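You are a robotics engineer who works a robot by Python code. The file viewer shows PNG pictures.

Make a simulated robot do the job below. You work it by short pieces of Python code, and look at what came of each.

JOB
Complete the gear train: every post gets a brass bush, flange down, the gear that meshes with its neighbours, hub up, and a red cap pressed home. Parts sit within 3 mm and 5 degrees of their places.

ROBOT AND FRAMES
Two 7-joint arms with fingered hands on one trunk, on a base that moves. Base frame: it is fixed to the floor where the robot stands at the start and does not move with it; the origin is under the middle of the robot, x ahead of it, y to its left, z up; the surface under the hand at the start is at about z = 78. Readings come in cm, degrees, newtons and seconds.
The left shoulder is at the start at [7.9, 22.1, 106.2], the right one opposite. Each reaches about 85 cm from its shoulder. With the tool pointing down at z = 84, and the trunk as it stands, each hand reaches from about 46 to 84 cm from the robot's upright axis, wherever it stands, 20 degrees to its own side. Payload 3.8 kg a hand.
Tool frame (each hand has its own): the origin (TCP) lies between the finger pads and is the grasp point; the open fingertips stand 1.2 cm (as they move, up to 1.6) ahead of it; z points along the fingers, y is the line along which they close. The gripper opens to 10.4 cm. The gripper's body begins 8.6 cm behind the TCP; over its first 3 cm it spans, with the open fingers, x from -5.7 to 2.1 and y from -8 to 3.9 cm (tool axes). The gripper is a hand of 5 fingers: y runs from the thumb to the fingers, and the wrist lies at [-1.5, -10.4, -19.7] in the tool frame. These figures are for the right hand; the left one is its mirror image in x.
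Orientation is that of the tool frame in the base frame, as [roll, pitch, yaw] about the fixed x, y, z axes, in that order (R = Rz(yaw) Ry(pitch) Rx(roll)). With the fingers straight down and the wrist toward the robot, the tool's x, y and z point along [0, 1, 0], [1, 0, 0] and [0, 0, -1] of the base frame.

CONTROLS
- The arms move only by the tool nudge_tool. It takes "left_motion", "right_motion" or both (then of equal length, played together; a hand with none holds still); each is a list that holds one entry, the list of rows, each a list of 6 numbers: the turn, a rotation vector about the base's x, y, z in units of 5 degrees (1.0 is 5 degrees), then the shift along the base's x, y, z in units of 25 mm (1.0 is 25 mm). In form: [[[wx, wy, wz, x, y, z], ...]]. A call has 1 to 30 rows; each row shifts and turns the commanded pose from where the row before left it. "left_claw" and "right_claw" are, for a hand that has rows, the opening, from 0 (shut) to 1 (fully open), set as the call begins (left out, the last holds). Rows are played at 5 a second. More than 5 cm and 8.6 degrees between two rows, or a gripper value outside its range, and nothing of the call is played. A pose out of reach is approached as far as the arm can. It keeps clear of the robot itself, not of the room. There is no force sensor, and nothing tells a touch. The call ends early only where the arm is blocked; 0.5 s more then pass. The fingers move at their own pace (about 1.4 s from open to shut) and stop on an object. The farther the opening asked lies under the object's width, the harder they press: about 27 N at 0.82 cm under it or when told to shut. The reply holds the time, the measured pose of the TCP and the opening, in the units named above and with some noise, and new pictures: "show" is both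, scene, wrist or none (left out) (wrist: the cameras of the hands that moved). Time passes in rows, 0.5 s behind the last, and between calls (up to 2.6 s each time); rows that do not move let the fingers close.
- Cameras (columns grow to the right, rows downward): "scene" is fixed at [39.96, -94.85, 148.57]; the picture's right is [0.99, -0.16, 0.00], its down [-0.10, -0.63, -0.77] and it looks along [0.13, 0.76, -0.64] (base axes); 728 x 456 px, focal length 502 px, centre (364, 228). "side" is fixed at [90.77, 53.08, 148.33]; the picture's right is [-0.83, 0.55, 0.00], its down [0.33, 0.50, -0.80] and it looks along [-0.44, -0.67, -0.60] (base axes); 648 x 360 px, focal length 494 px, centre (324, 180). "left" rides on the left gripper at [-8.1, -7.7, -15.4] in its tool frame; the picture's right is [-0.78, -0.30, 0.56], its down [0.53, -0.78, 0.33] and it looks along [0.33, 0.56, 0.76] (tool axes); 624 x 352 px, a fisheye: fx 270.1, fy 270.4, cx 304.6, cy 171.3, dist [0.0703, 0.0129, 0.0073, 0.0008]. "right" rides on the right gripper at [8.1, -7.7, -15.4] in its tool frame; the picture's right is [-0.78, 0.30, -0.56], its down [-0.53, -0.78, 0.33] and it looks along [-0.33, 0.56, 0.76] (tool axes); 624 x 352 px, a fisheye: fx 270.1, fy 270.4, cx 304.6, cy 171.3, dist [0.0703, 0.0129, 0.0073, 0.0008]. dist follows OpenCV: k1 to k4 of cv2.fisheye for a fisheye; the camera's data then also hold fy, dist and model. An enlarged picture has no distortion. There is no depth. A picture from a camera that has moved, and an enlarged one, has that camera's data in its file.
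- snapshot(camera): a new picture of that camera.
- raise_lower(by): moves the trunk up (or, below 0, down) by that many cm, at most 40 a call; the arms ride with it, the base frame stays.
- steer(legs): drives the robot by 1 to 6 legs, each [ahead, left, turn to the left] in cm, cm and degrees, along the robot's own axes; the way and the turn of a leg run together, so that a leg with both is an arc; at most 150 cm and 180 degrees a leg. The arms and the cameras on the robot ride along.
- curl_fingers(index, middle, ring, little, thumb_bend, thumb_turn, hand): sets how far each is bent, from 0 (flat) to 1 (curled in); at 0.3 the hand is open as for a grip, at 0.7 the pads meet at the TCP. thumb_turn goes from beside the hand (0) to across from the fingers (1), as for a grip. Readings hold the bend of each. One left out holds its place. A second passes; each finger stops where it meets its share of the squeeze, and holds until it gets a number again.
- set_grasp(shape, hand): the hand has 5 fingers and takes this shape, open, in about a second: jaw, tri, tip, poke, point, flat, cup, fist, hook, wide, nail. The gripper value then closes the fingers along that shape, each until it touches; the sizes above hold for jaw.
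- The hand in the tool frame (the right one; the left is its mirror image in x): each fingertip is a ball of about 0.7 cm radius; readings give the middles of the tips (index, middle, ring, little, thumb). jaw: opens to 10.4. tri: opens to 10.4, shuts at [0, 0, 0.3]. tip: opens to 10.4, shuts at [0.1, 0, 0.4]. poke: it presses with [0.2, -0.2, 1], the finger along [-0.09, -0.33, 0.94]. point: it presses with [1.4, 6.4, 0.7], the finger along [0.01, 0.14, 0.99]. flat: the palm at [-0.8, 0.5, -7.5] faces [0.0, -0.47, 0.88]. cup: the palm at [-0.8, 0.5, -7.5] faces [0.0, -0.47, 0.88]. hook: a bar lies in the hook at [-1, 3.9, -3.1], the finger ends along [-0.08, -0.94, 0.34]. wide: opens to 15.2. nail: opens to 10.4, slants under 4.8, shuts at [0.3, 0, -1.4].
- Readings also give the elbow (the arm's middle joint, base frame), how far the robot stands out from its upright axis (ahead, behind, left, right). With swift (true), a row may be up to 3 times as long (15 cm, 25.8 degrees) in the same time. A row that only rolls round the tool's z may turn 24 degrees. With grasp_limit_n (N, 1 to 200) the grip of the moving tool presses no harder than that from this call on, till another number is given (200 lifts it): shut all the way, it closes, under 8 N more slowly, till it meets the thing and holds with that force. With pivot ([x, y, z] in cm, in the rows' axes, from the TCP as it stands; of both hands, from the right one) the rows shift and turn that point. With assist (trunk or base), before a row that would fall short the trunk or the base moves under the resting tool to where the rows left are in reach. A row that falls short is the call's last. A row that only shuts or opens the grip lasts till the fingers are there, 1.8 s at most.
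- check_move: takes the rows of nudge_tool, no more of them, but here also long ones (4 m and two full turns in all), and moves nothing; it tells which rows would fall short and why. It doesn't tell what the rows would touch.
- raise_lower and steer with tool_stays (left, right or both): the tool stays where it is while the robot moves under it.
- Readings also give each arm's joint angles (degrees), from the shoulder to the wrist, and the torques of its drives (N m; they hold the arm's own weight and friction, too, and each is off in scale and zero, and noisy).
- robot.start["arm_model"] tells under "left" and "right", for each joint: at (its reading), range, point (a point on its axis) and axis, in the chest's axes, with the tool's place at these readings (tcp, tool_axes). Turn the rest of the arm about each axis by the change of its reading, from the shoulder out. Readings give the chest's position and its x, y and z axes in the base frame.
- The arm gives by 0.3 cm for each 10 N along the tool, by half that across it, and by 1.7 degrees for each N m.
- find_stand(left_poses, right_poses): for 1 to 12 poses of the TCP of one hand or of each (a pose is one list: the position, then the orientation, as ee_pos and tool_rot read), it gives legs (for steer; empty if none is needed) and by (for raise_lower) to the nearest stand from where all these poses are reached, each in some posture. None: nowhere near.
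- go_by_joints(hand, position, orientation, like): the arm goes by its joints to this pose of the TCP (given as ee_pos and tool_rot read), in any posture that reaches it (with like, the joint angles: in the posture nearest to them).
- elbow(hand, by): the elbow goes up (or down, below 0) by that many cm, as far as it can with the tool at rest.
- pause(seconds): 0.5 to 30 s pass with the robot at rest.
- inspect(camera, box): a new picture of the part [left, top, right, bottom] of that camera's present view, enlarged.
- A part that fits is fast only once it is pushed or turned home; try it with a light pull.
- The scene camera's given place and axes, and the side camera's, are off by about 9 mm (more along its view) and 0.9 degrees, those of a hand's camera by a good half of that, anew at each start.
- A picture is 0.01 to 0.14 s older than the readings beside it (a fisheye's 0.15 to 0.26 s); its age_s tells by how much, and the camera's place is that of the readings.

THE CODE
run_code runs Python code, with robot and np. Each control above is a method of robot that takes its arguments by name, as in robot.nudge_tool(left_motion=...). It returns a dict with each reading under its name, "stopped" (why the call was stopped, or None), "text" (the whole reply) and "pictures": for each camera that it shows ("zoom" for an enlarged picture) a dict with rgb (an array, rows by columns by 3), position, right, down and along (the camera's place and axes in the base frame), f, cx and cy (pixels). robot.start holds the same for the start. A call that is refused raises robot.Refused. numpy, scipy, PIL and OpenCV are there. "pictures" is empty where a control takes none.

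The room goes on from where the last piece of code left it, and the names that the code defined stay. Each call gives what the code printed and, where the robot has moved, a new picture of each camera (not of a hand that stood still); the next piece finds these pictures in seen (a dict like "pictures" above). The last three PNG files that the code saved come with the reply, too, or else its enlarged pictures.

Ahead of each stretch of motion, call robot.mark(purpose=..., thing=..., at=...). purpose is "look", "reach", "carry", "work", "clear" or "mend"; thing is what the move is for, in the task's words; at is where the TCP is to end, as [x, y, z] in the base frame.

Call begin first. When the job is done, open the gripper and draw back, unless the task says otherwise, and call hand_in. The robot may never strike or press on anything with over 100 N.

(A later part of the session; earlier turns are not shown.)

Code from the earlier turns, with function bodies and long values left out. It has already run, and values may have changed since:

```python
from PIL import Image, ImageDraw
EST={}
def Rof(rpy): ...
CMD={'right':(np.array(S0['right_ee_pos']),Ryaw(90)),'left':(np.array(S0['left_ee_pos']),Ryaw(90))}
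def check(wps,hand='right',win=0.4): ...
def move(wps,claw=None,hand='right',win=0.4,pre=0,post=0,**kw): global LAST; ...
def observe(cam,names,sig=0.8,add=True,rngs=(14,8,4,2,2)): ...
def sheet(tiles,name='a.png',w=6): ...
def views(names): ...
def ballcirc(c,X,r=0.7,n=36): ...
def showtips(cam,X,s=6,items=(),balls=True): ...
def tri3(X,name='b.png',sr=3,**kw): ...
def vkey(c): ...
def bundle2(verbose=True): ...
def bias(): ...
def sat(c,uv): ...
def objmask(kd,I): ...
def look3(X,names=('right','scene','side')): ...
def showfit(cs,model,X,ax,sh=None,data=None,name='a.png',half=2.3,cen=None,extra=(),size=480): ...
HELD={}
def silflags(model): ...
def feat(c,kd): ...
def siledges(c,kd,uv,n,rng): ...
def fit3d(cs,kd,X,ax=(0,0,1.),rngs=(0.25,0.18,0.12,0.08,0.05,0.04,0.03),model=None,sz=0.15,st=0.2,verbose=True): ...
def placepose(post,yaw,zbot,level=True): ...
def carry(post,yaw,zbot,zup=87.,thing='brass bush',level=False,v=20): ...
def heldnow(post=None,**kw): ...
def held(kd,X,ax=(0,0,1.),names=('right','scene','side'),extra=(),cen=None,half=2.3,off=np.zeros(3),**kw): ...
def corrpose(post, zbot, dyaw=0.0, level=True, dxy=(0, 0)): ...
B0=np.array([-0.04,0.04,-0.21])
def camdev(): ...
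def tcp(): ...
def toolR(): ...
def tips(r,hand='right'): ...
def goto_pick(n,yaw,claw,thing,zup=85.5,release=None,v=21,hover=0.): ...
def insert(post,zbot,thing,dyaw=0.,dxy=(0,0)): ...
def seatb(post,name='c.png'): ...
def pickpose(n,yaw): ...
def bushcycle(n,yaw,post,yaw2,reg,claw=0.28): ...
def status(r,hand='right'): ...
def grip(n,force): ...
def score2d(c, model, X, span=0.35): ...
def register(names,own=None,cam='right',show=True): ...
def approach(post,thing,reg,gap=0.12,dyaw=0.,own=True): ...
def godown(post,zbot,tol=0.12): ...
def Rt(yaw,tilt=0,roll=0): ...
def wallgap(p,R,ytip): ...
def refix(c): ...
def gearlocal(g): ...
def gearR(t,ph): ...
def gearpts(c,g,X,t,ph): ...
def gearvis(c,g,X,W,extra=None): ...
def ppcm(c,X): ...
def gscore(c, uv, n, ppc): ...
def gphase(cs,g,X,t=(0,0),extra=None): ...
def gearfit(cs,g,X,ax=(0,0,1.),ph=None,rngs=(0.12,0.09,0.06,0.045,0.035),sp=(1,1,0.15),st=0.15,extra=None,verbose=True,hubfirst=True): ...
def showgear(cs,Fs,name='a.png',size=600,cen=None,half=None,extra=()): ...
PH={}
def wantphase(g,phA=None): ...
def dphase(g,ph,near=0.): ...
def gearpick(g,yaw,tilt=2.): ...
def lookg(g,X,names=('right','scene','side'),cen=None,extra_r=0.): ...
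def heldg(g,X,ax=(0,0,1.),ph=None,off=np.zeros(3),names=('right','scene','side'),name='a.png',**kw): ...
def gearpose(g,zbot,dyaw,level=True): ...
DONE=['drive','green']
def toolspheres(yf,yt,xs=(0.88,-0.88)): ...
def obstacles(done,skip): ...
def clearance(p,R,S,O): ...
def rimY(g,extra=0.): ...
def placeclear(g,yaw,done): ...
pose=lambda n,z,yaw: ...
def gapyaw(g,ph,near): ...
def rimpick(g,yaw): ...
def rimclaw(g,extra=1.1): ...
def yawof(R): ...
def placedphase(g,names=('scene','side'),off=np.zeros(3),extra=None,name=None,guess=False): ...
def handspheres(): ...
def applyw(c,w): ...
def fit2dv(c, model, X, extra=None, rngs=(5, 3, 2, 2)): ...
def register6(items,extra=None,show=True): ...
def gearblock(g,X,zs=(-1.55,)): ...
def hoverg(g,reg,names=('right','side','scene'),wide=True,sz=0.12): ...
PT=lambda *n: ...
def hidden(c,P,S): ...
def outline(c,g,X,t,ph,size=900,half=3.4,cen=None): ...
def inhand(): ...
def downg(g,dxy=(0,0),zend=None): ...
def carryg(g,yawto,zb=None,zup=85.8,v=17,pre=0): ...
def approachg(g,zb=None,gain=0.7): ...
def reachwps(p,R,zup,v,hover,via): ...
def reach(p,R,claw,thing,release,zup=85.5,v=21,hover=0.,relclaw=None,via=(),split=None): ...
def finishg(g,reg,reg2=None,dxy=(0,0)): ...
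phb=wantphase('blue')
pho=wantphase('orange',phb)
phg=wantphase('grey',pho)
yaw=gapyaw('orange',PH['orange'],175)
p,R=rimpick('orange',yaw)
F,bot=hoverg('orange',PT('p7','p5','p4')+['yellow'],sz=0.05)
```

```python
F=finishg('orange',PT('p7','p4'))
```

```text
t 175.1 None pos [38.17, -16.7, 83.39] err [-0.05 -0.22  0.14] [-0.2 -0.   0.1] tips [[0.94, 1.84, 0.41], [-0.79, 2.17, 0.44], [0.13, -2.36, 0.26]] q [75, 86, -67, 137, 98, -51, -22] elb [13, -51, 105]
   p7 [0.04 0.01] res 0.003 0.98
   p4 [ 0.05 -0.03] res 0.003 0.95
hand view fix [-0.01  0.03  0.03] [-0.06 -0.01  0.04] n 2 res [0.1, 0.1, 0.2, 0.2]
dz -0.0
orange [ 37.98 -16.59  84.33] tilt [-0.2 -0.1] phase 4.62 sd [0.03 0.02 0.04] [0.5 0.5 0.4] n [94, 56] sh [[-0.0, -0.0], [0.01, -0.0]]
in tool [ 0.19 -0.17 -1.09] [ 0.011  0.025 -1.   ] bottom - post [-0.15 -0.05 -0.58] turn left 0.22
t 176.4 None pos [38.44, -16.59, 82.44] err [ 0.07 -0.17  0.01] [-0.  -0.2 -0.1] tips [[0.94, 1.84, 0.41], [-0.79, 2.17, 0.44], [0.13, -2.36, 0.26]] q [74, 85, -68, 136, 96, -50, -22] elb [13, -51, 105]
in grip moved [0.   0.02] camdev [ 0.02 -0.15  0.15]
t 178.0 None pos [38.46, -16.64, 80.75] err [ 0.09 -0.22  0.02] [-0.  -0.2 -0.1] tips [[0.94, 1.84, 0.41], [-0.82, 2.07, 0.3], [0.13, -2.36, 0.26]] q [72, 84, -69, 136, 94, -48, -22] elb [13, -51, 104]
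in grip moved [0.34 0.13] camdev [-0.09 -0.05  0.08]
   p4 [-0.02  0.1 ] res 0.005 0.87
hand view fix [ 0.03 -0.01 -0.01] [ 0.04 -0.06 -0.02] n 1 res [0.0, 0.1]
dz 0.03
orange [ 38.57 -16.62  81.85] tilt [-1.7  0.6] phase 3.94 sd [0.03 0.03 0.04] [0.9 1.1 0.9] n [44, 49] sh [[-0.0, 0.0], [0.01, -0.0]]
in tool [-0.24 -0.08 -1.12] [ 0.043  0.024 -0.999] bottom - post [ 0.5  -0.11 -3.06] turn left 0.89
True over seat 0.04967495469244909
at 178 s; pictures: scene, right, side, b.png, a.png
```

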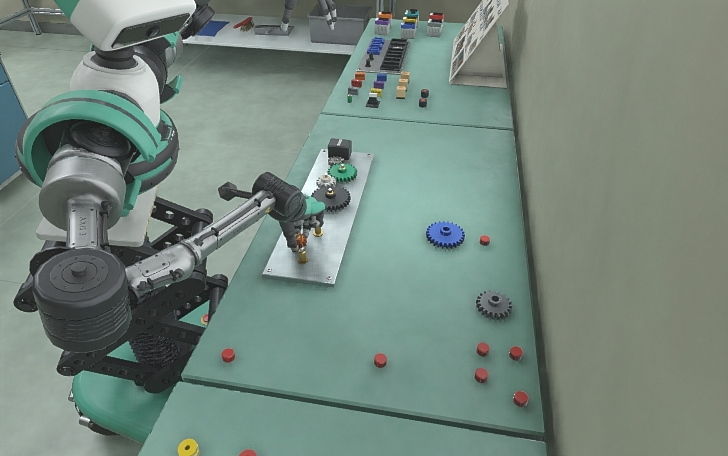

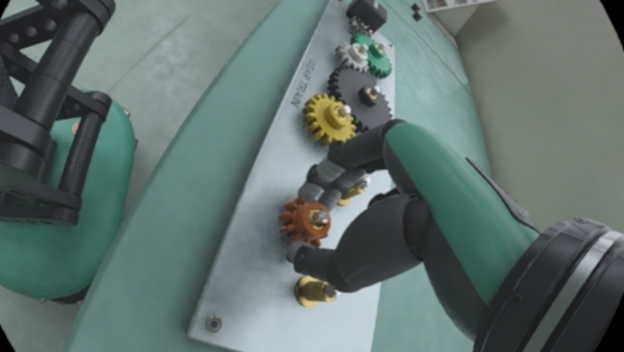

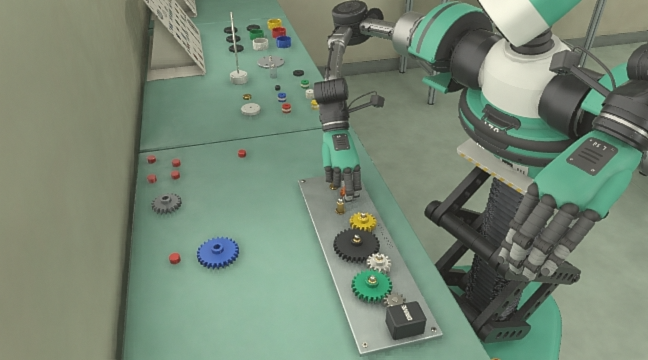

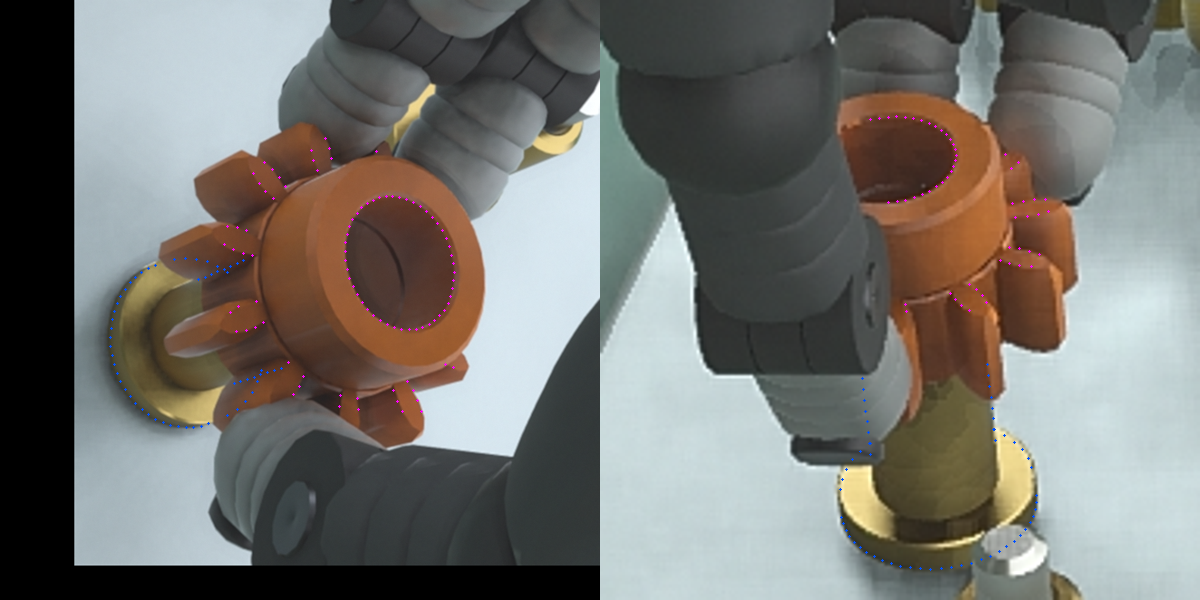

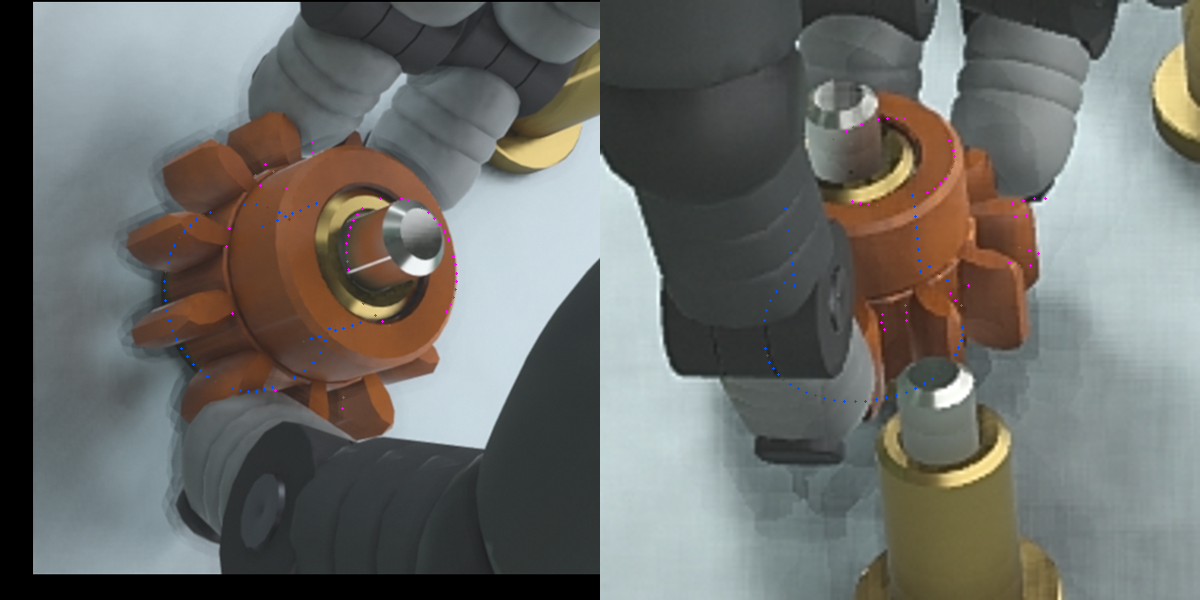

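```python
DONE.append('orange'); PH['orange']=np.radians(4.8)
for y in (124,127,130,133,136):
    pp=np.r_[EST['p7'][:2],85.0]-B0
    print(y,check([(np.r_[CMD['right'][0][:2],85.2],CMD['right'][1],14),(pp,Rt(y,1),20),(pp-[0,0,4.2],Rt(y,1),10)])[1][:150],placeclear('grey',y,DONE))
print(gapyaw('grey',wantphase('grey'),130))
```

```text
124 right hand would fall short: row 7, 8 (row 7: joint 4 at its end (1 is at the shoulder); short by 0.4 cm and 3.0 degrees; the last pose is in reach wi (1.09, 'orange')
127 right hand would fall short: row 7 (row 7: joint 4 at its end (1 is at the shoulder); short by 0.4 cm and 3.0 degrees; another posture of the arm reac (0.9, 'orange')
130 every row is in reach (0.7, 'orange')
133 every row is in reach (0.51, 'orange')
136 every row is in reach (0.31, 'orange')
123.69911730998703
at 178 s; pictures: scene, side
```

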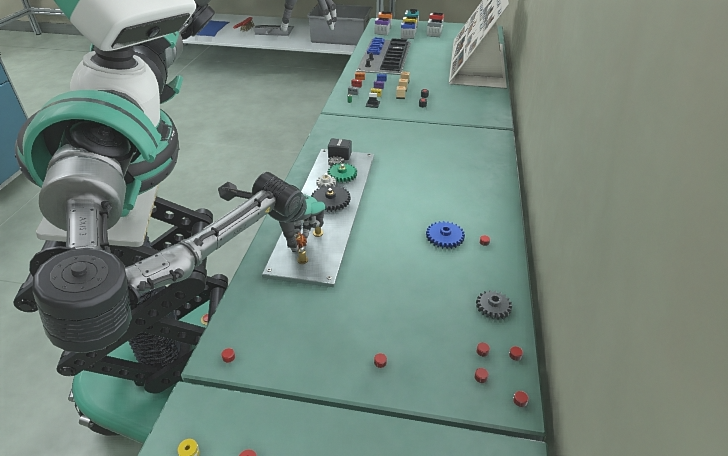

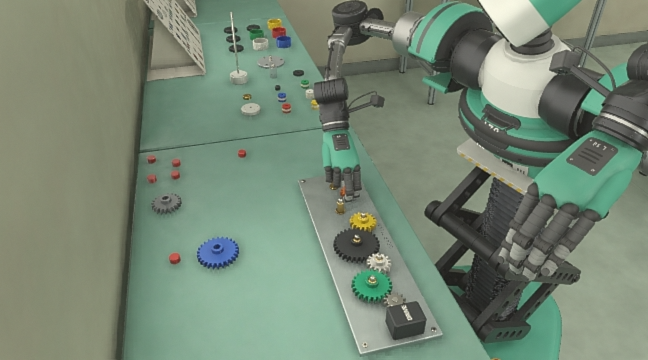

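```python
yaw=gapyaw('grey',PH['grey'],95)+9.5; p,R=rimpick('grey',yaw); print(yaw,rimclaw('grey'),wallgap(p,R,3.3))
reach(p,R,rimclaw('grey'),'grey gear','orange gear',relclaw=0.46)
print(camdev())
move([],claw=0,pre=4,grasp_limit_n=12)
F=heldg('grey',EST['grey'],ph=PH['grey'],rngs=(0.2,0.15,0.12,0.09,0.06,0.045,0.035),sp=(1,1,0.04)); print(camdev())
placedphase('orange',name='b.png',guess=True); print('orange wanted',np.degrees(wantphase('orange'))%(360/11))
print('place yaw',yawof(CMD['right'][1])+dphase('grey',F['ph'],131-yawof(CMD['right'][1])))
```

```text
102.82442226482817 0.7512195121951218 [ 2.04  3.16  4.27  5.52  3.57  3.03  3.79 16.83]
t 179.5 None pos [38.48, -16.64, 80.72] err [ 0.11 -0.22 -0.01] [-0.  -0.2 -0.1] tips [[0.95, 3.13, 0.32], [-0.8, 3.08, 0.43], [-0.05, -3.16, 0.33]] q [72, 84, -69, 136, 94, -48, -22] elb [13, -51, 104]
t 180.6 None pos [38.49, -16.61, 84.74] err [ 0.12 -0.19 -0.05] [-0.  -0.2 -0.1] tips [[0.95, 3.13, 0.32], [-0.8, 3.08, 0.43], [-0.05, -3.16, 0.33]] q [75, 86, -65, 137, 99, -53, -21] elb [13, -51, 105]
t 184.3 None pos [73.31, -37.89, 79.21] err [ 0.13 -0.08  0.05] [-0.3  0.1  0.2] tips [[0.85, 4.68, 0.35], [-0.8, 4.62, 0.37], [0.0, -4.74, 0.33]] q [88, 44, -70, 48, 84, -51, -14] elb [30, -40, 100]
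[ 0.04072214 -0.11030919  0.1293649 ]
t 186.2 None pos [73.31, -37.91, 79.22] err [ 0.13 -0.1   0.06] [-0.3  0.1  0.2] tips [[0.86, 3.68, 0.39], [-0.85, 3.53, 0.33], [-0.05, -3.83, 0.31]] q [88, 44, -70, 48, 84, -51, -14] elb [30, -40, 100]
grey [ 73.28 -37.98  80.26] tilt [-0.8  0.3] phase 10.9 sd [0.02 0.02 0.02] [0.2 0.2 0.1] n [170, 156, 229] sh [[0.02, 0.03], [0.02, -0.1], [-0.03, 0.12]]
in tool [-0.19  0.08 -1.1 ] [ 0.007  0.005 -1.   ]
[ 0.04072214 -0.12030919  0.1393649 ]
orange [ 38.16 -16.54  81.8 ] tilt [-0.3 -1. ] phase 4.78 sd [0.06 0.08 0.08] [0.9 0.9 1.2] n [0, 104] sh [[-0.0, -0.0], [-0.0, 0.0]]
   over seat -0.0 xy [ 0.02 -0.  ]
orange wanted 4.836776417143213
place yaw 134.6307635598039
at 186 s; pictures: scene, right, side, a.png, b.png
```

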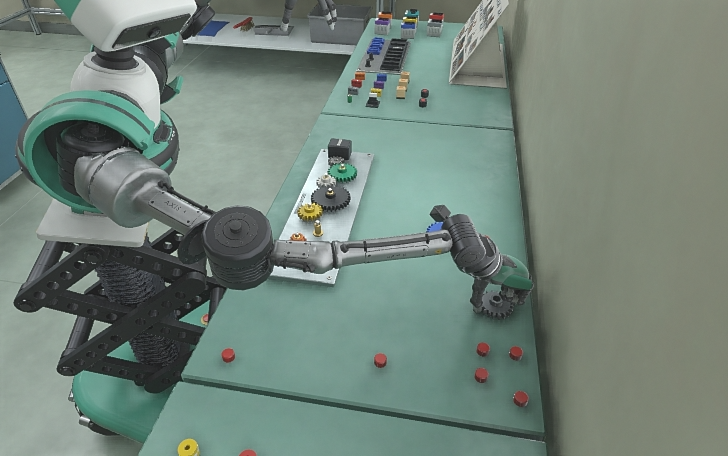

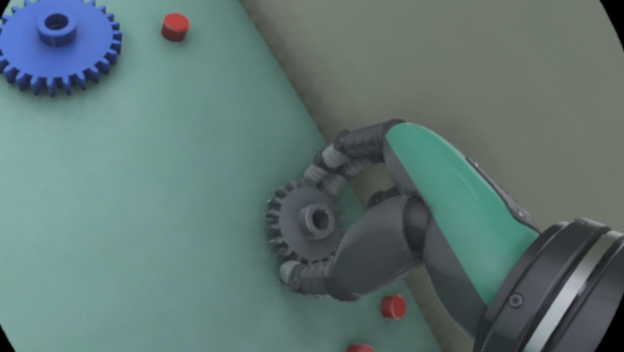

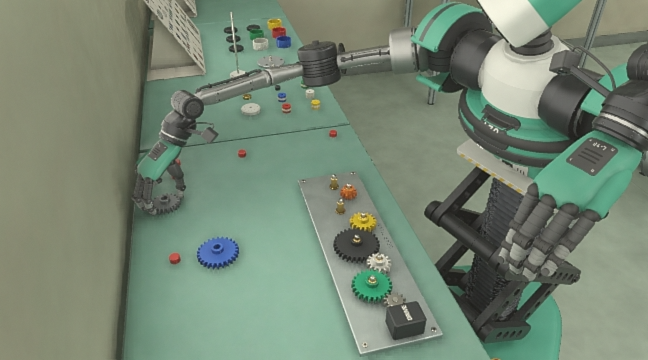

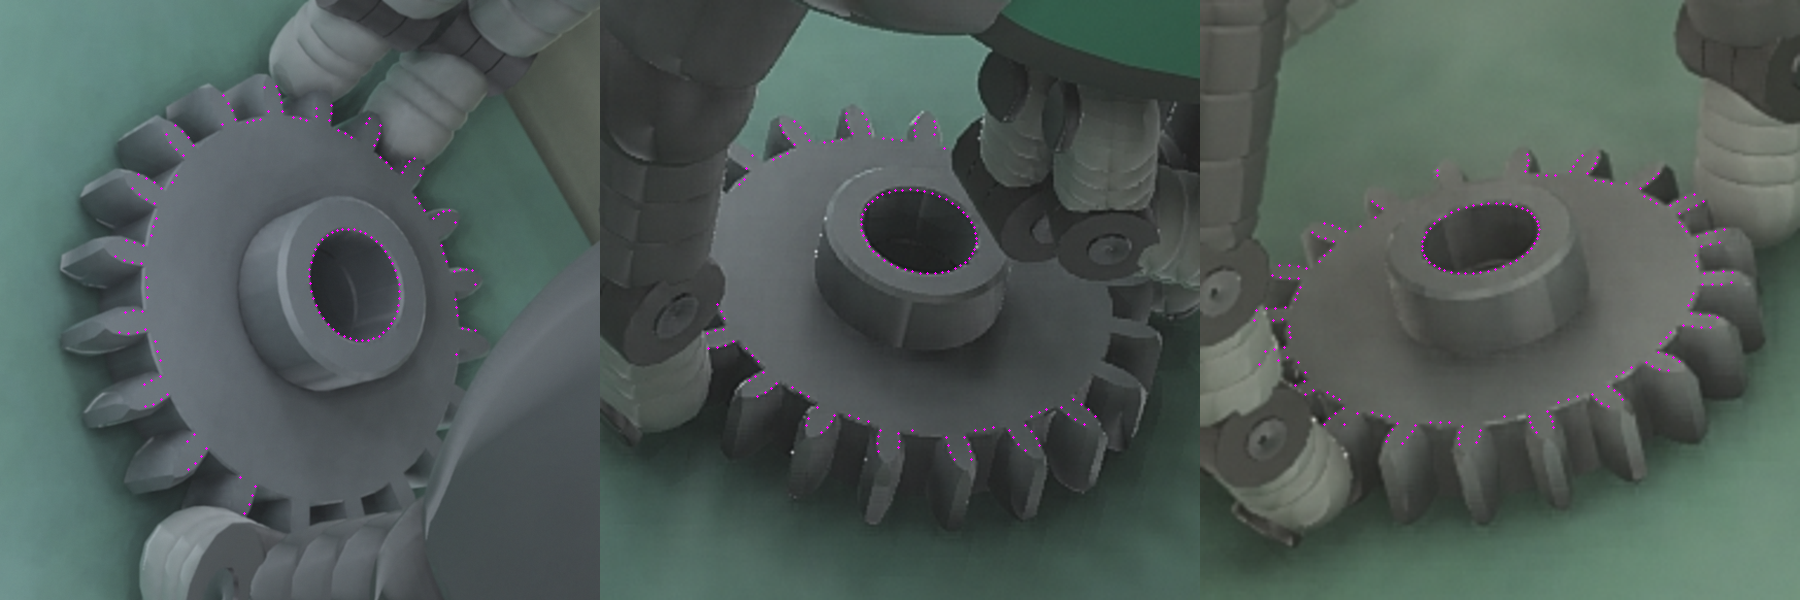

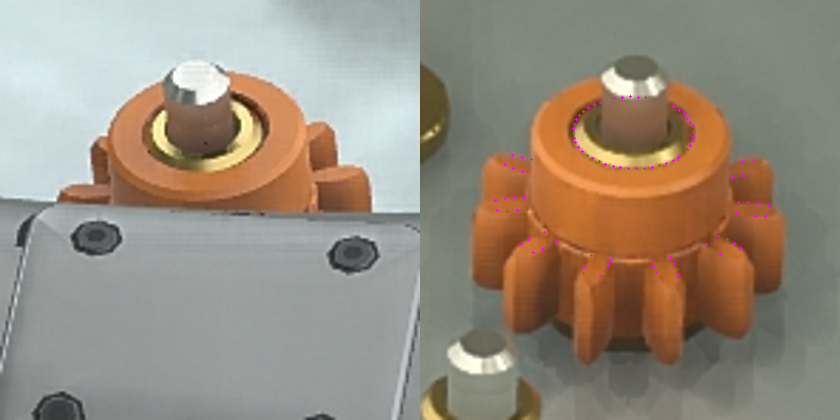

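```python
carryg('grey',132,zup=85.5)
F,bot=hoverg('grey',PT('p6','p5','p4')+['yellow'])
Image.fromarray(np.hstack([outline(c,'grey',F['X'],F['t'],F['ph'],600,4.6) for c in [HELD['cs'][0]]+lookg('grey',F['X'],('side','scene'))])).save('b.png')
```

```text
turn 31.8 yaw 134.6
t 190.6 None pos [38.66, -21.23, 84.3] err [-0.01 -0.13  0.04] [-0.1  0.2 -0. ] tips [[0.86, 3.68, 0.39], [-0.87, 3.48, 0.36], [-0.06, -3.8, 0.28]] q [77, 96, -70, 142, 86, -47, 2] elb [8, -51, 108]
   p6 [0.17 0.01] res 0.004 0.97
   p5 [0.22 0.05] res 0.004 0.97
   p4 [0.22 0.1 ] res 0.004 0.93
   yellow [0.21 0.17] res 0.018 0.92
hand view fix [0.06 0.03 0.04] [-0.05  0.04 -0.15] n 4 res [0.1, 0.2, 0.0, 0.3, 0.0, 0.8, 0.0, 2.0]
dz -0.15
grey [ 38.82 -21.26  85.27] tilt [ 0.4 -0.2] phase 6.99 sd [0.02 0.02 0.03] [0.2 0.2 0.1] n [178, 81, 164] sh [[-0.0, -0.0], [-0.0, 0.02], [0.04, 0.0]]
in tool [-0.21 -0.   -1.01] [-0.001  0.007 -1.   ] bottom - post [-0.06 -0.06  0.35] turn left -0.28
at 191 s; pictures: scene, right, side, a.png, b.png
```

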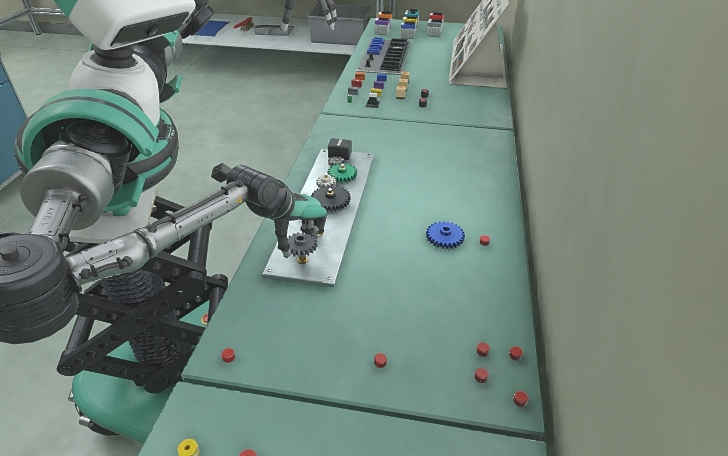

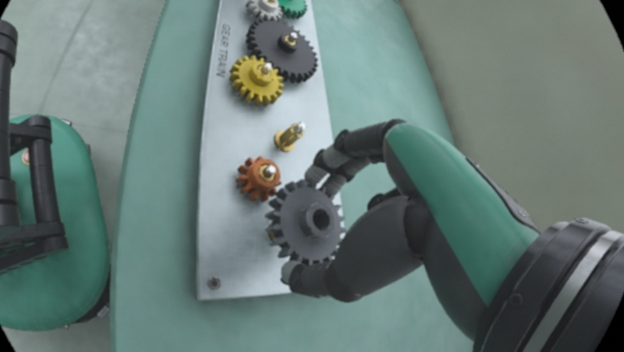

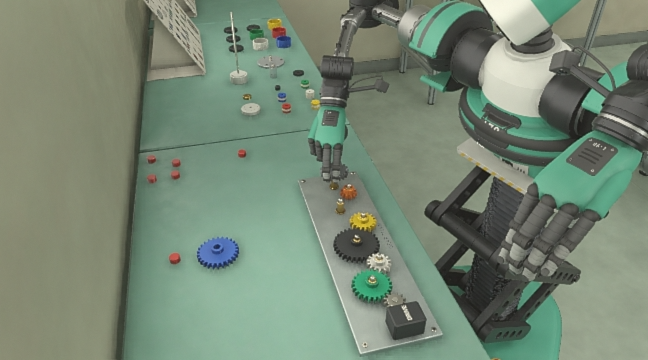

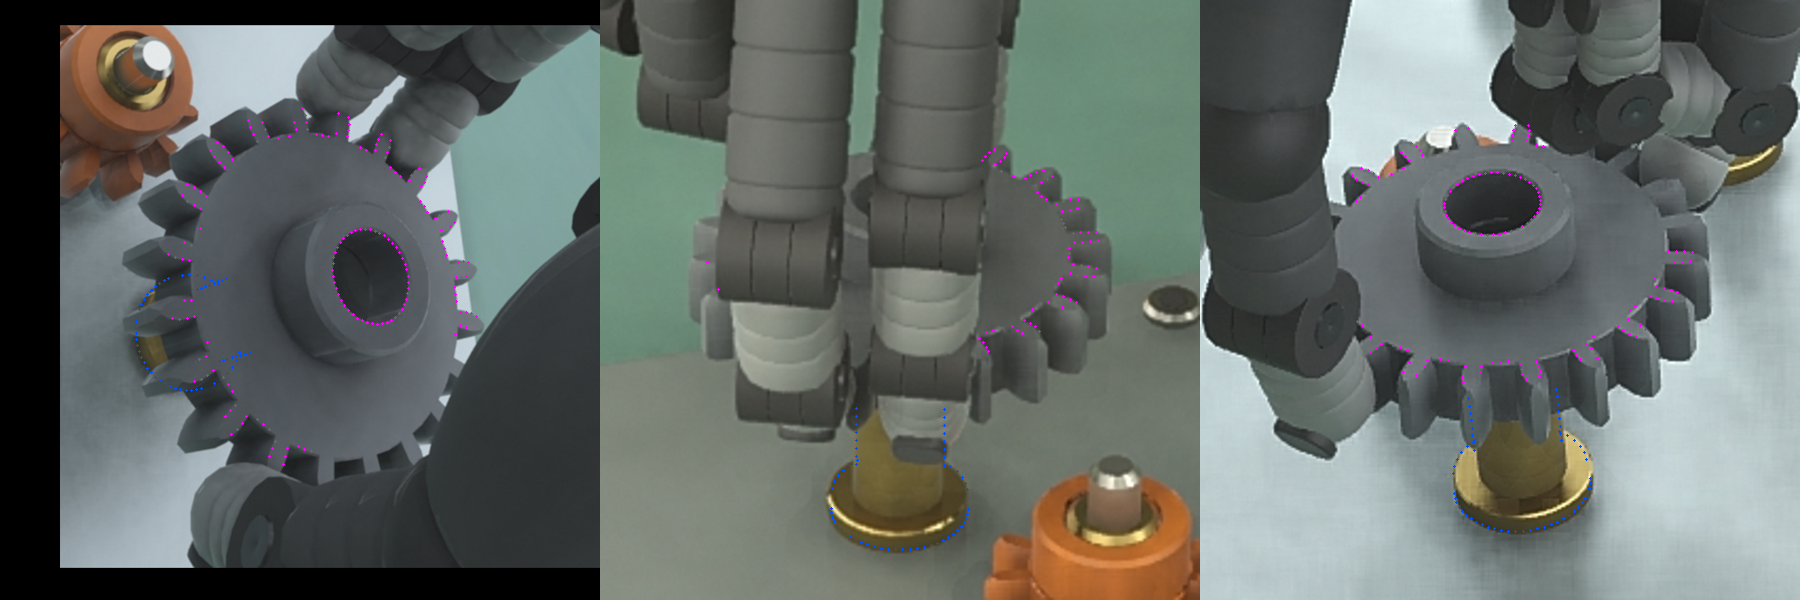

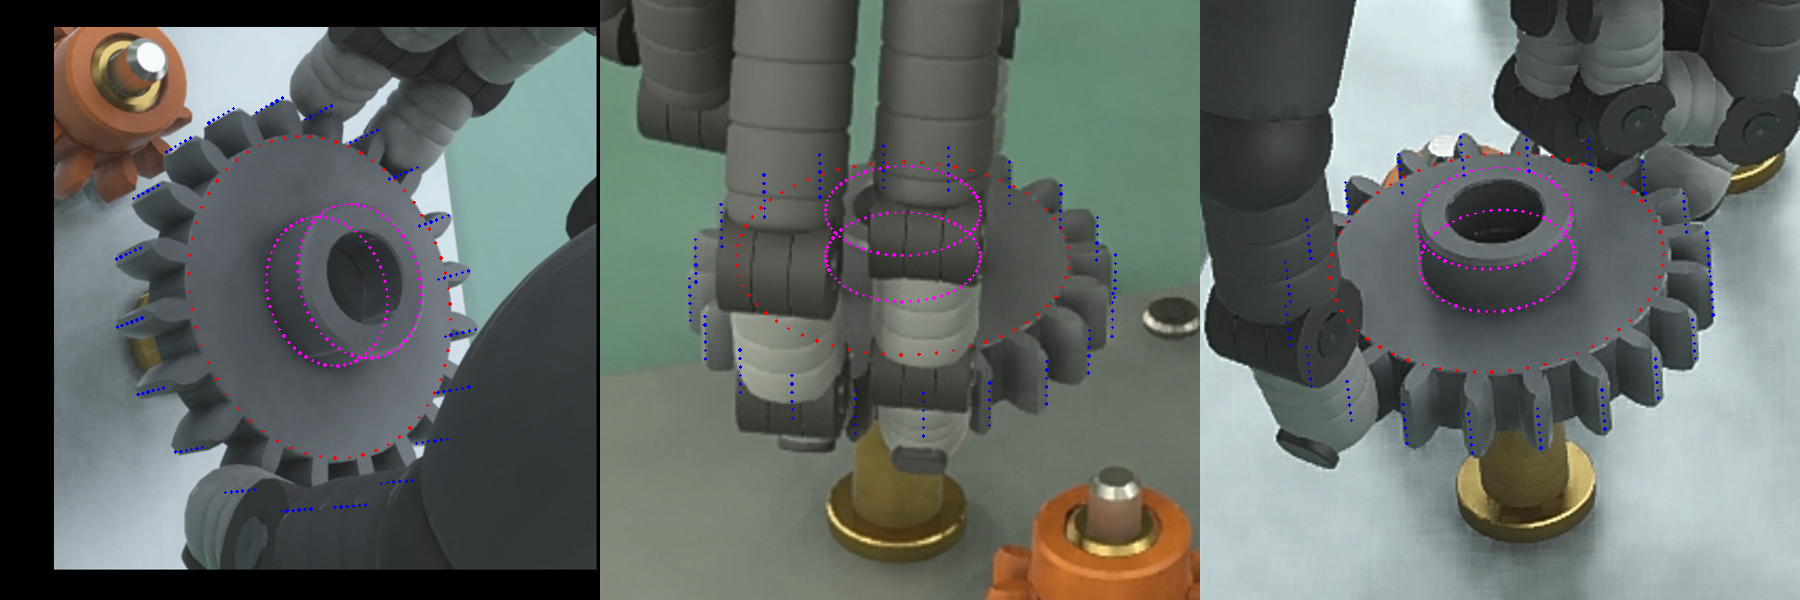

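```python
F=finishg('grey',PT('p6','p5','p4'))
```

```text
t 191.6 None pos [38.87, -21.17, 83.42] err [ 0.16 -0.12  0.11] [ 0.1 -0.   0.3] tips [[0.86, 3.68, 0.39], [-0.87, 3.48, 0.36], [-0.06, -3.8, 0.28]] q [76, 96, -70, 142, 83, -45, 3] elb [8, -52, 107]
   p6 [ 0.07 -0.11] res 0.004 0.97
   p5 [ 0.09 -0.1 ] res 0.003 0.95
   p4 [ 0.09 -0.07] res 0.003 0.93
hand view fix [-0.01  0.03  0.01] [-0.02  0.11 -0.05] n 3 res [0.1, 0.1, 0.2, 0.1, 0.0, 0.1]
dz -0.03
grey [ 38.82 -21.17  84.4 ] tilt [-0.1 -0.2] phase 6.98 sd [0.02 0.02 0.03] [0.2 0.2 0.1] n [179, 76, 160] sh [[0.0, -0.0], [0.01, 0.04], [0.03, 0.01]]
in tool [-0.16  0.   -1.09] [-0.002  0.005 -1.   ] bottom - post [-0.05  0.03 -0.51] turn left -0.27
t 193.1 None pos [38.75, -21.19, 82.53] err [-0.01 -0.11  0.11] [ 0.2 -0.   0. ] tips [[0.86, 3.68, 0.39], [-0.87, 3.48, 0.36], [-0.06, -3.8, 0.28]] q [75, 96, -71, 142, 81, -44, 5] elb [8, -51, 107]
in grip moved [0.   0.02] camdev [-0.06 -0.11 -0.08]
t 194.6 None pos [38.98, -21.28, 80.86] err [ 0.22 -0.2   0.14] [ 0.2 -0.   0. ] tips [[0.86, 3.68, 0.39], [-0.87, 3.48, 0.36], [-0.06, -3.8, 0.28]] q [73, 95, -73, 142, 78, -42, 5] elb [9, -51, 107]
in grip moved [ 0.01 -0.05] camdev [ 0.17 -0.07  0.13]
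   p6 [0.14 0.08] res 0.002 0.97
   p5 [0.16 0.08] res 0.003 0.93
   p4 [0.16 0.1 ] res 0.002 0.88
hand view fix [0.   0.03 0.02] [-0.1  -0.07 -0.03] n 3 res [0.1, 0.3, 0.1, 0.0, 0.1, 0.2]
dz -0.09
grey [ 38.89 -21.2   81.86] tilt [-0.3 -0.2] phase 6.56 sd [0.02 0.02 0.03] [0.2 0.2 0.1] n [173, 73, 153] sh [[0.01, -0.0], [0.01, 0.04], [0.02, 0.02]]
in tool [-0.18  0.01 -1.13] [-0.    -0.001 -1.   ] bottom - post [ 0.04 -0.   -3.05] turn left 0.15
True over seat 0.05918239657601987
at 195 s; pictures: scene, right, side, b.png, a.png
```

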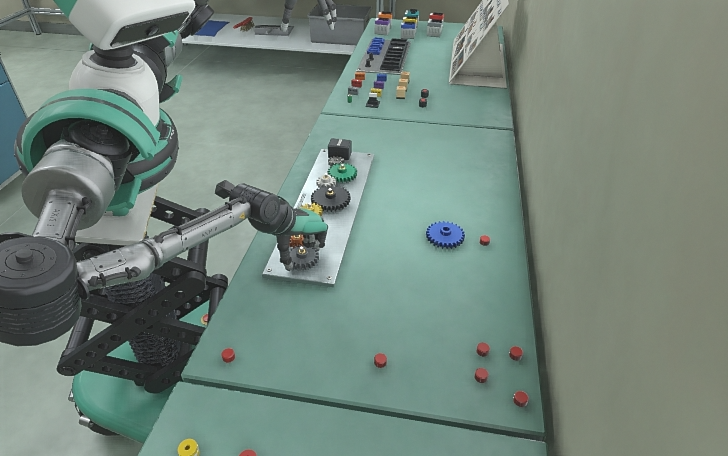

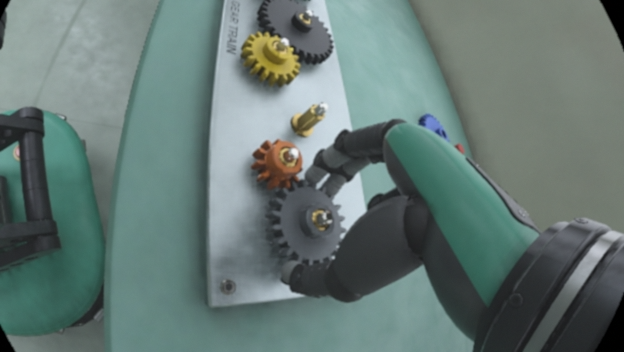

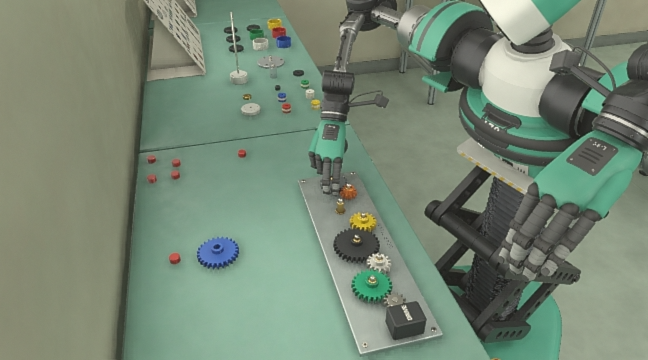

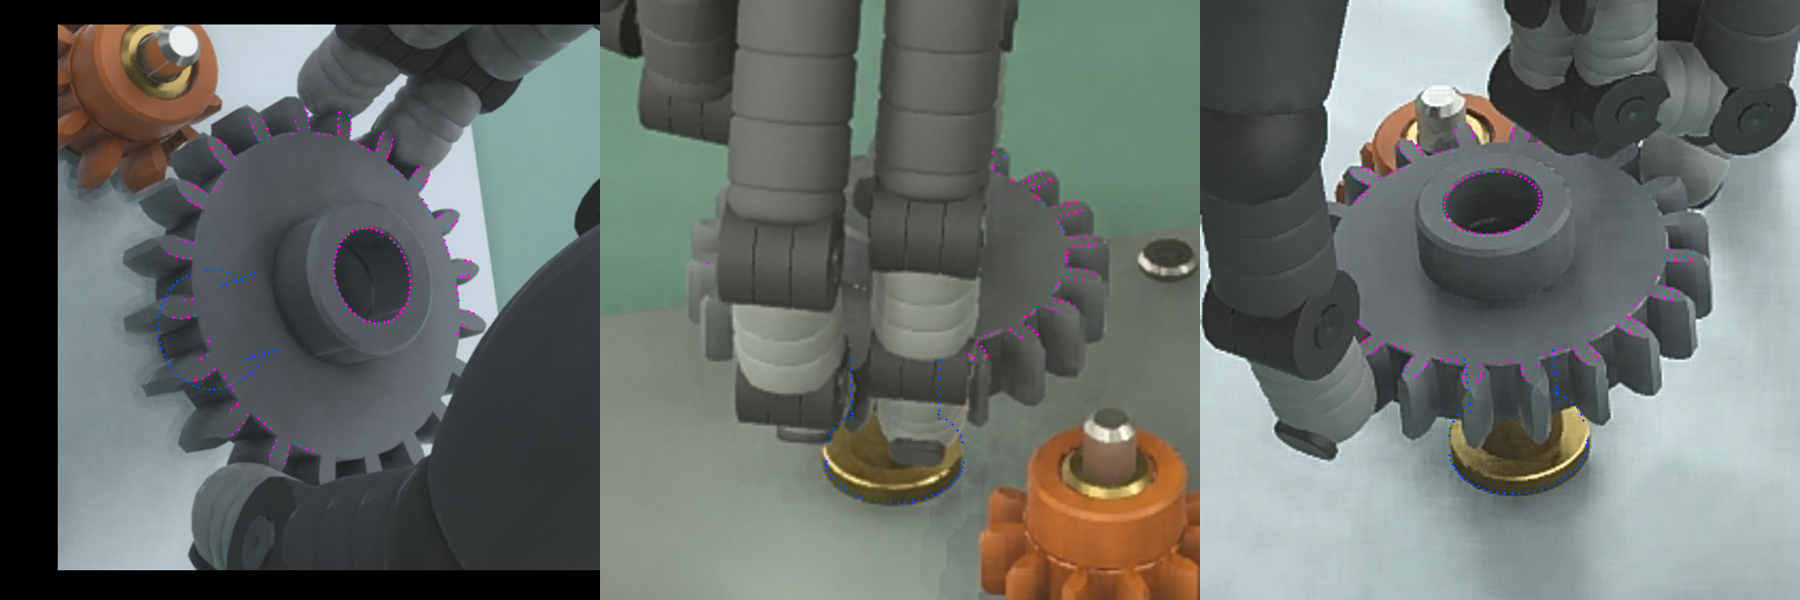

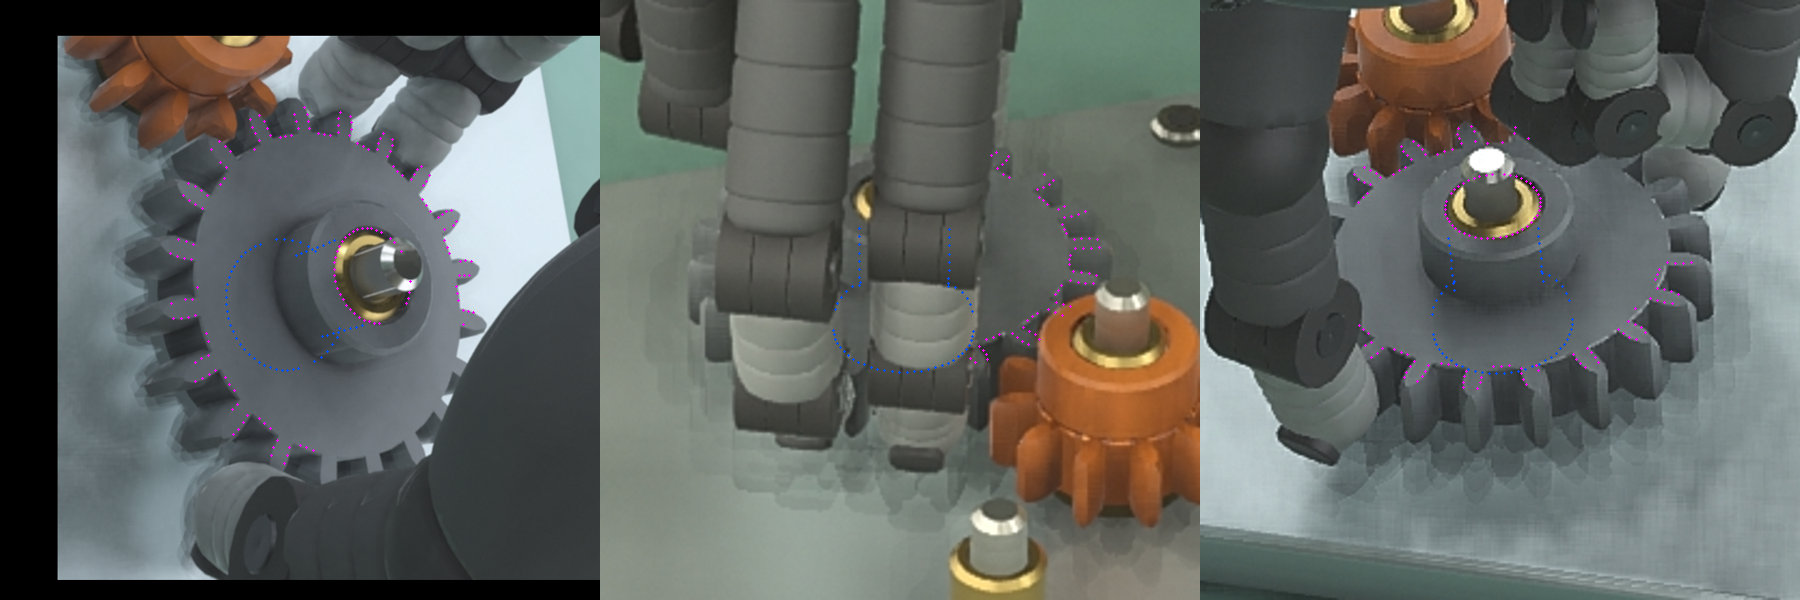

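```python
DONE.append('grey'); PH['grey']=F['ph']; PH['blue']=PH['blue_table']
yaw=gapyaw('blue',PH['blue'],98); p,R=rimpick('blue',yaw); print(yaw,rimclaw('blue'))
reach(p,R,rimclaw('blue'),'blue gear','grey gear',relclaw=0.74)
print(camdev())
move([],claw=0,pre=4,grasp_limit_n=14)
F=heldg('blue',EST['blue'],ph=PH['blue'],rngs=(0.2,0.15,0.12,0.09,0.06,0.045,0.035),sp=(1,1,0.04)); print(camdev())
placedphase('orange',name='b.png',guess=True); placedphase('yellow',guess=True); placedphase('grey',guess=True)
print('orange wanted',np.degrees(wantphase('orange',wantphase('blue')))%(360/11))
print('place yaw',yawof(CMD['right'][1])+dphase('blue',F['ph'],80-yawof(CMD['right'][1])))
```

```text
93.8230273530604 0.926829268292683
t 196.1 None pos [39.0, -21.29, 80.84] err [ 0.24 -0.21  0.12] [ 0.2 -0.   0. ] tips [[0.93, 4.55, 0.42], [-0.85, 4.51, 0.42], [-0.02, -4.64, 0.32]] q [73, 95, -73, 141, 78, -42, 5] elb [9, -51, 107]
t 197.2 None pos [38.86, -21.13, 84.79] err [ 0.1  -0.05  0.  ] [ 0.2 -0.   0. ] tips [[0.93, 4.55, 0.42], [-0.85, 4.51, 0.42], [-0.02, -4.64, 0.32]] q [84, 97, -75, 143, 86, -48, 3] elb [8, -51, 107]
t 200.2 None pos [70.11, -17.06, 79.26] err [ 0.24 -0.04  0.1 ] [-0.1 -0.2  0.2] tips [[0.92, 5.52, 0.31], [-0.92, 5.46, 0.35], [-0.08, -5.63, 0.22]] q [85, 37, -74, 78, 51, -60, 40] elb [32, -38, 99]
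[ 0.18387308 -0.11228351  0.0293649 ]
t 202.1 None pos [70.1, -17.03, 79.28] err [ 0.23 -0.01  0.12] [ 0.  -0.2  0.2] tips [[0.96, 4.39, 0.43], [-0.89, 4.55, 0.43], [0.08, -4.37, 0.3]] q [85, 37, -74, 78, 51, -60, 40] elb [32, -38, 99]
blue [ 70.12 -17.01  80.3 ] tilt [-0.1 -0. ] phase 9.63 sd [0.02 0.02 0.02] [0.1 0.1 0.1] n [234, 198, 280] sh [[0.04, -0.02], [-0.05, 0.04], [0.05, 0.06]]
in tool [-0.01  0.27 -1.13] [-0.001  0.016 -1.   ]
[ 0.17387308 -0.09228351  0.0493649 ]
orange [ 38.18 -16.53  81.81] tilt [-0.7 -0.4] phase 5.7 sd [0.04 0.05 0.04] [0.8 0.8 1. ] n [6, 103] sh [[0.02, 0.0], [0.01, -0.0]]
   over seat 0.01 xy [0.05 0.  ]
yellow [41.44 -6.79 81.82] tilt [0.2 0.5] phase 0.19 sd [0.06 0.07 0.08] [0.4 0.3 0.3] n [0, 210] sh [[0.0, -0.0], [0.01, 0.0]]
   over seat 0.02 xy [0.   0.07]
grey [ 38.92 -21.22  81.82] tilt [-0.1 -0. ] phase 6.39 sd [0.03 0.04 0.04] [0.2 0.2 0.1] n [198, 218] sh [[0.01, 0.0], [0.01, -0.0]]
   over seat 0.02 xy [ 0.05 -0.03]
orange wanted 4.9244377896216776
place yaw 84.793550317858
at 202 s; pictures: scene, right, side, a.png, b.png
```

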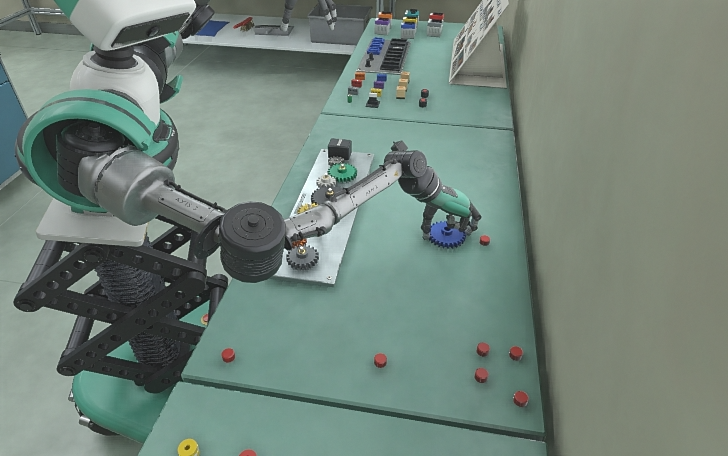

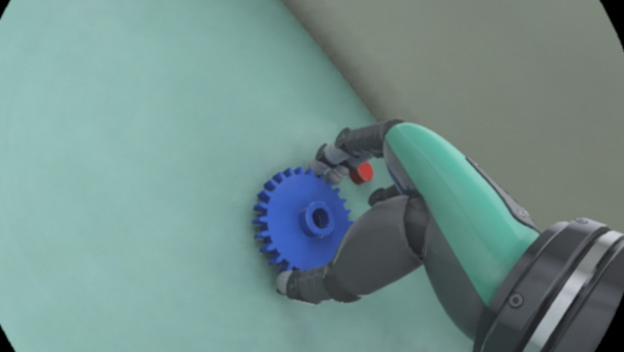

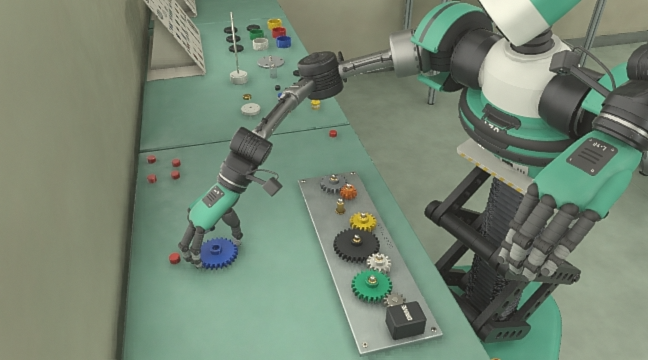

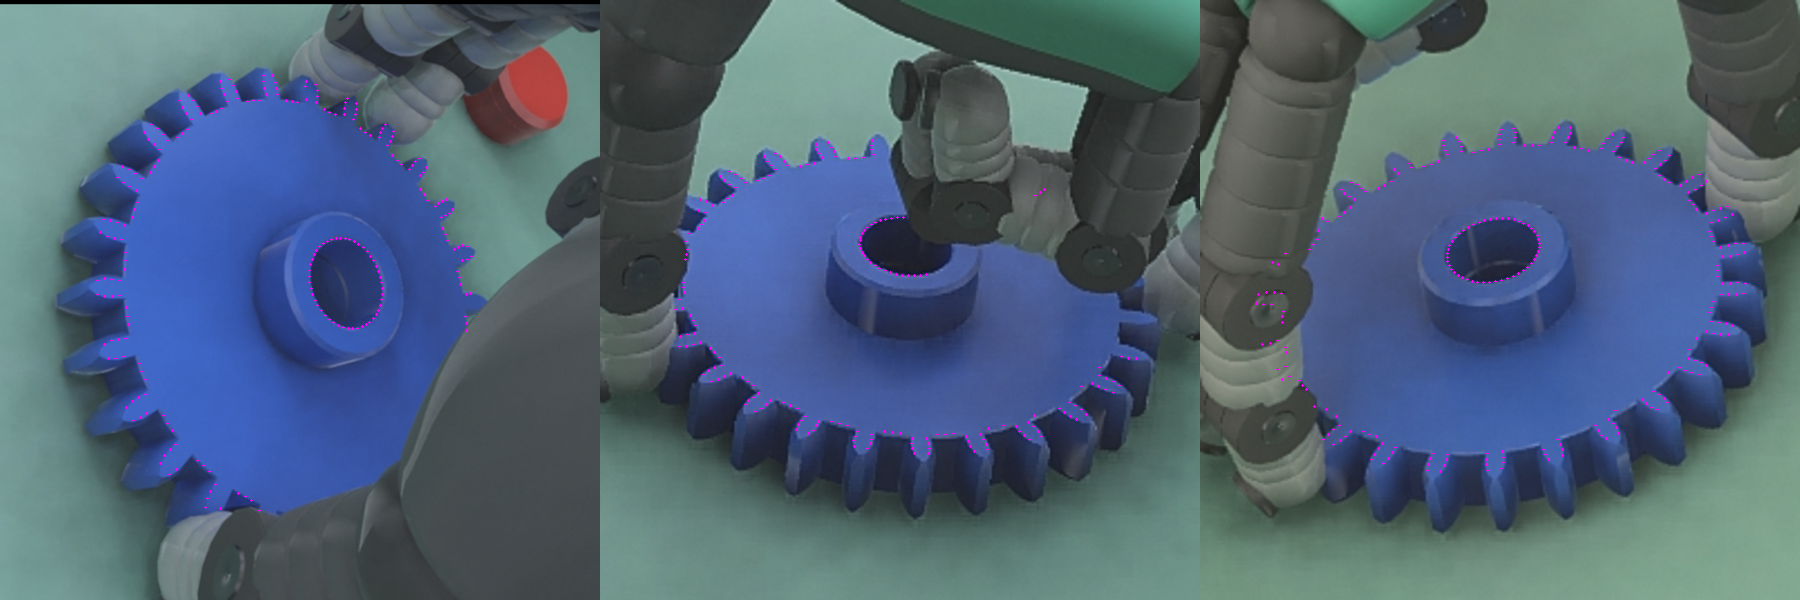

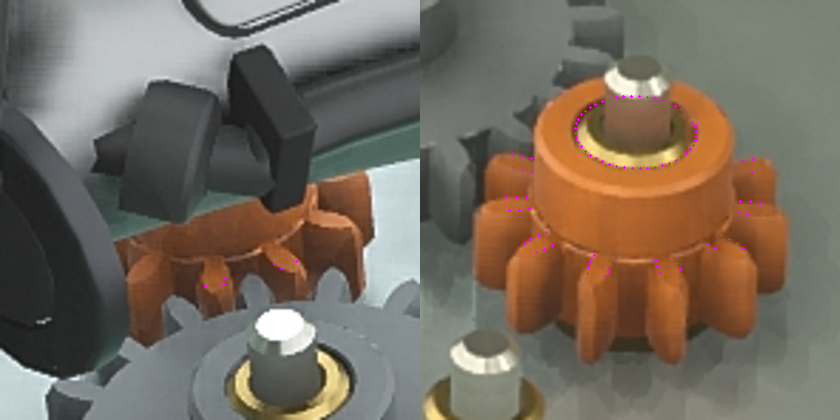

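```python
p0,R0=CMD['right']
for y in (71,84.8):
    pp=np.r_[EST['p5'][:2]-[0.27,0],85.3]-B0
    print(y,check([(np.r_[p0[:2],85.3],R0,14),(pp,Rt(y,1),17),(pp-[0,0,4.6],Rt(y,1),10)])[1][:170],placeclear('blue',y,DONE))
try: carryg('blue',85,zup=85.3)
except RuntimeError as e:
    print(e)
    if 'stopped' in str(e): raise
    carryg('blue',71,zup=85.3)
F,bot=hoverg('blue',PT('p4','p3','p6','p2')+['yellow'])
```

```text
71 every row is in reach (2.04, 'orange')
84.8 every row is in reach (0.93, 'orange')
turn -9.0 yaw 84.8
t 205.7 None pos [42.52, -13.39, 84.24] err [ 0.1  -0.17  0.02] [0.1 0.  0.1] tips [[0.95, 4.41, 0.55], [-0.89, 4.55, 0.43], [0.08, -4.37, 0.3]] q [84, 60, -76, 144, 43, -93, 84] elb [24, -46, 101]
   p4 [ 0.2  -0.06] res 0.001 1.0
   p3 [ 0.2  -0.06] res 0.002 0.92
   p2 [ 0.2  -0.06] res 0.004 0.92
   yellow [ 0.21 -0.01] res 0.016 0.89
hand view fix [0.02 0.02 0.05] [-0.2   0.05  0.03] n 4 res [0.6, 0.3, 0.4, 0.1, 0.0, 0.1, 1.0, 0.6]
dz -0.18
blue [ 42.44 -13.25  85.39] tilt [0.5 0.8] phase 1.18 sd [0.02 0.02 0.03] [0.1 0.1 0.1] n [182, 255, 176] sh [[0.02, -0.01], [0.01, 0.05], [-0.01, 0.06]]
in tool [-0.03  0.04 -1.16] [ 0.015  0.023 -1.   ] bottom - post [-0.25 -0.03  0.47] turn left -0.58
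at 206 s; pictures: scene, right, side, a.png
```

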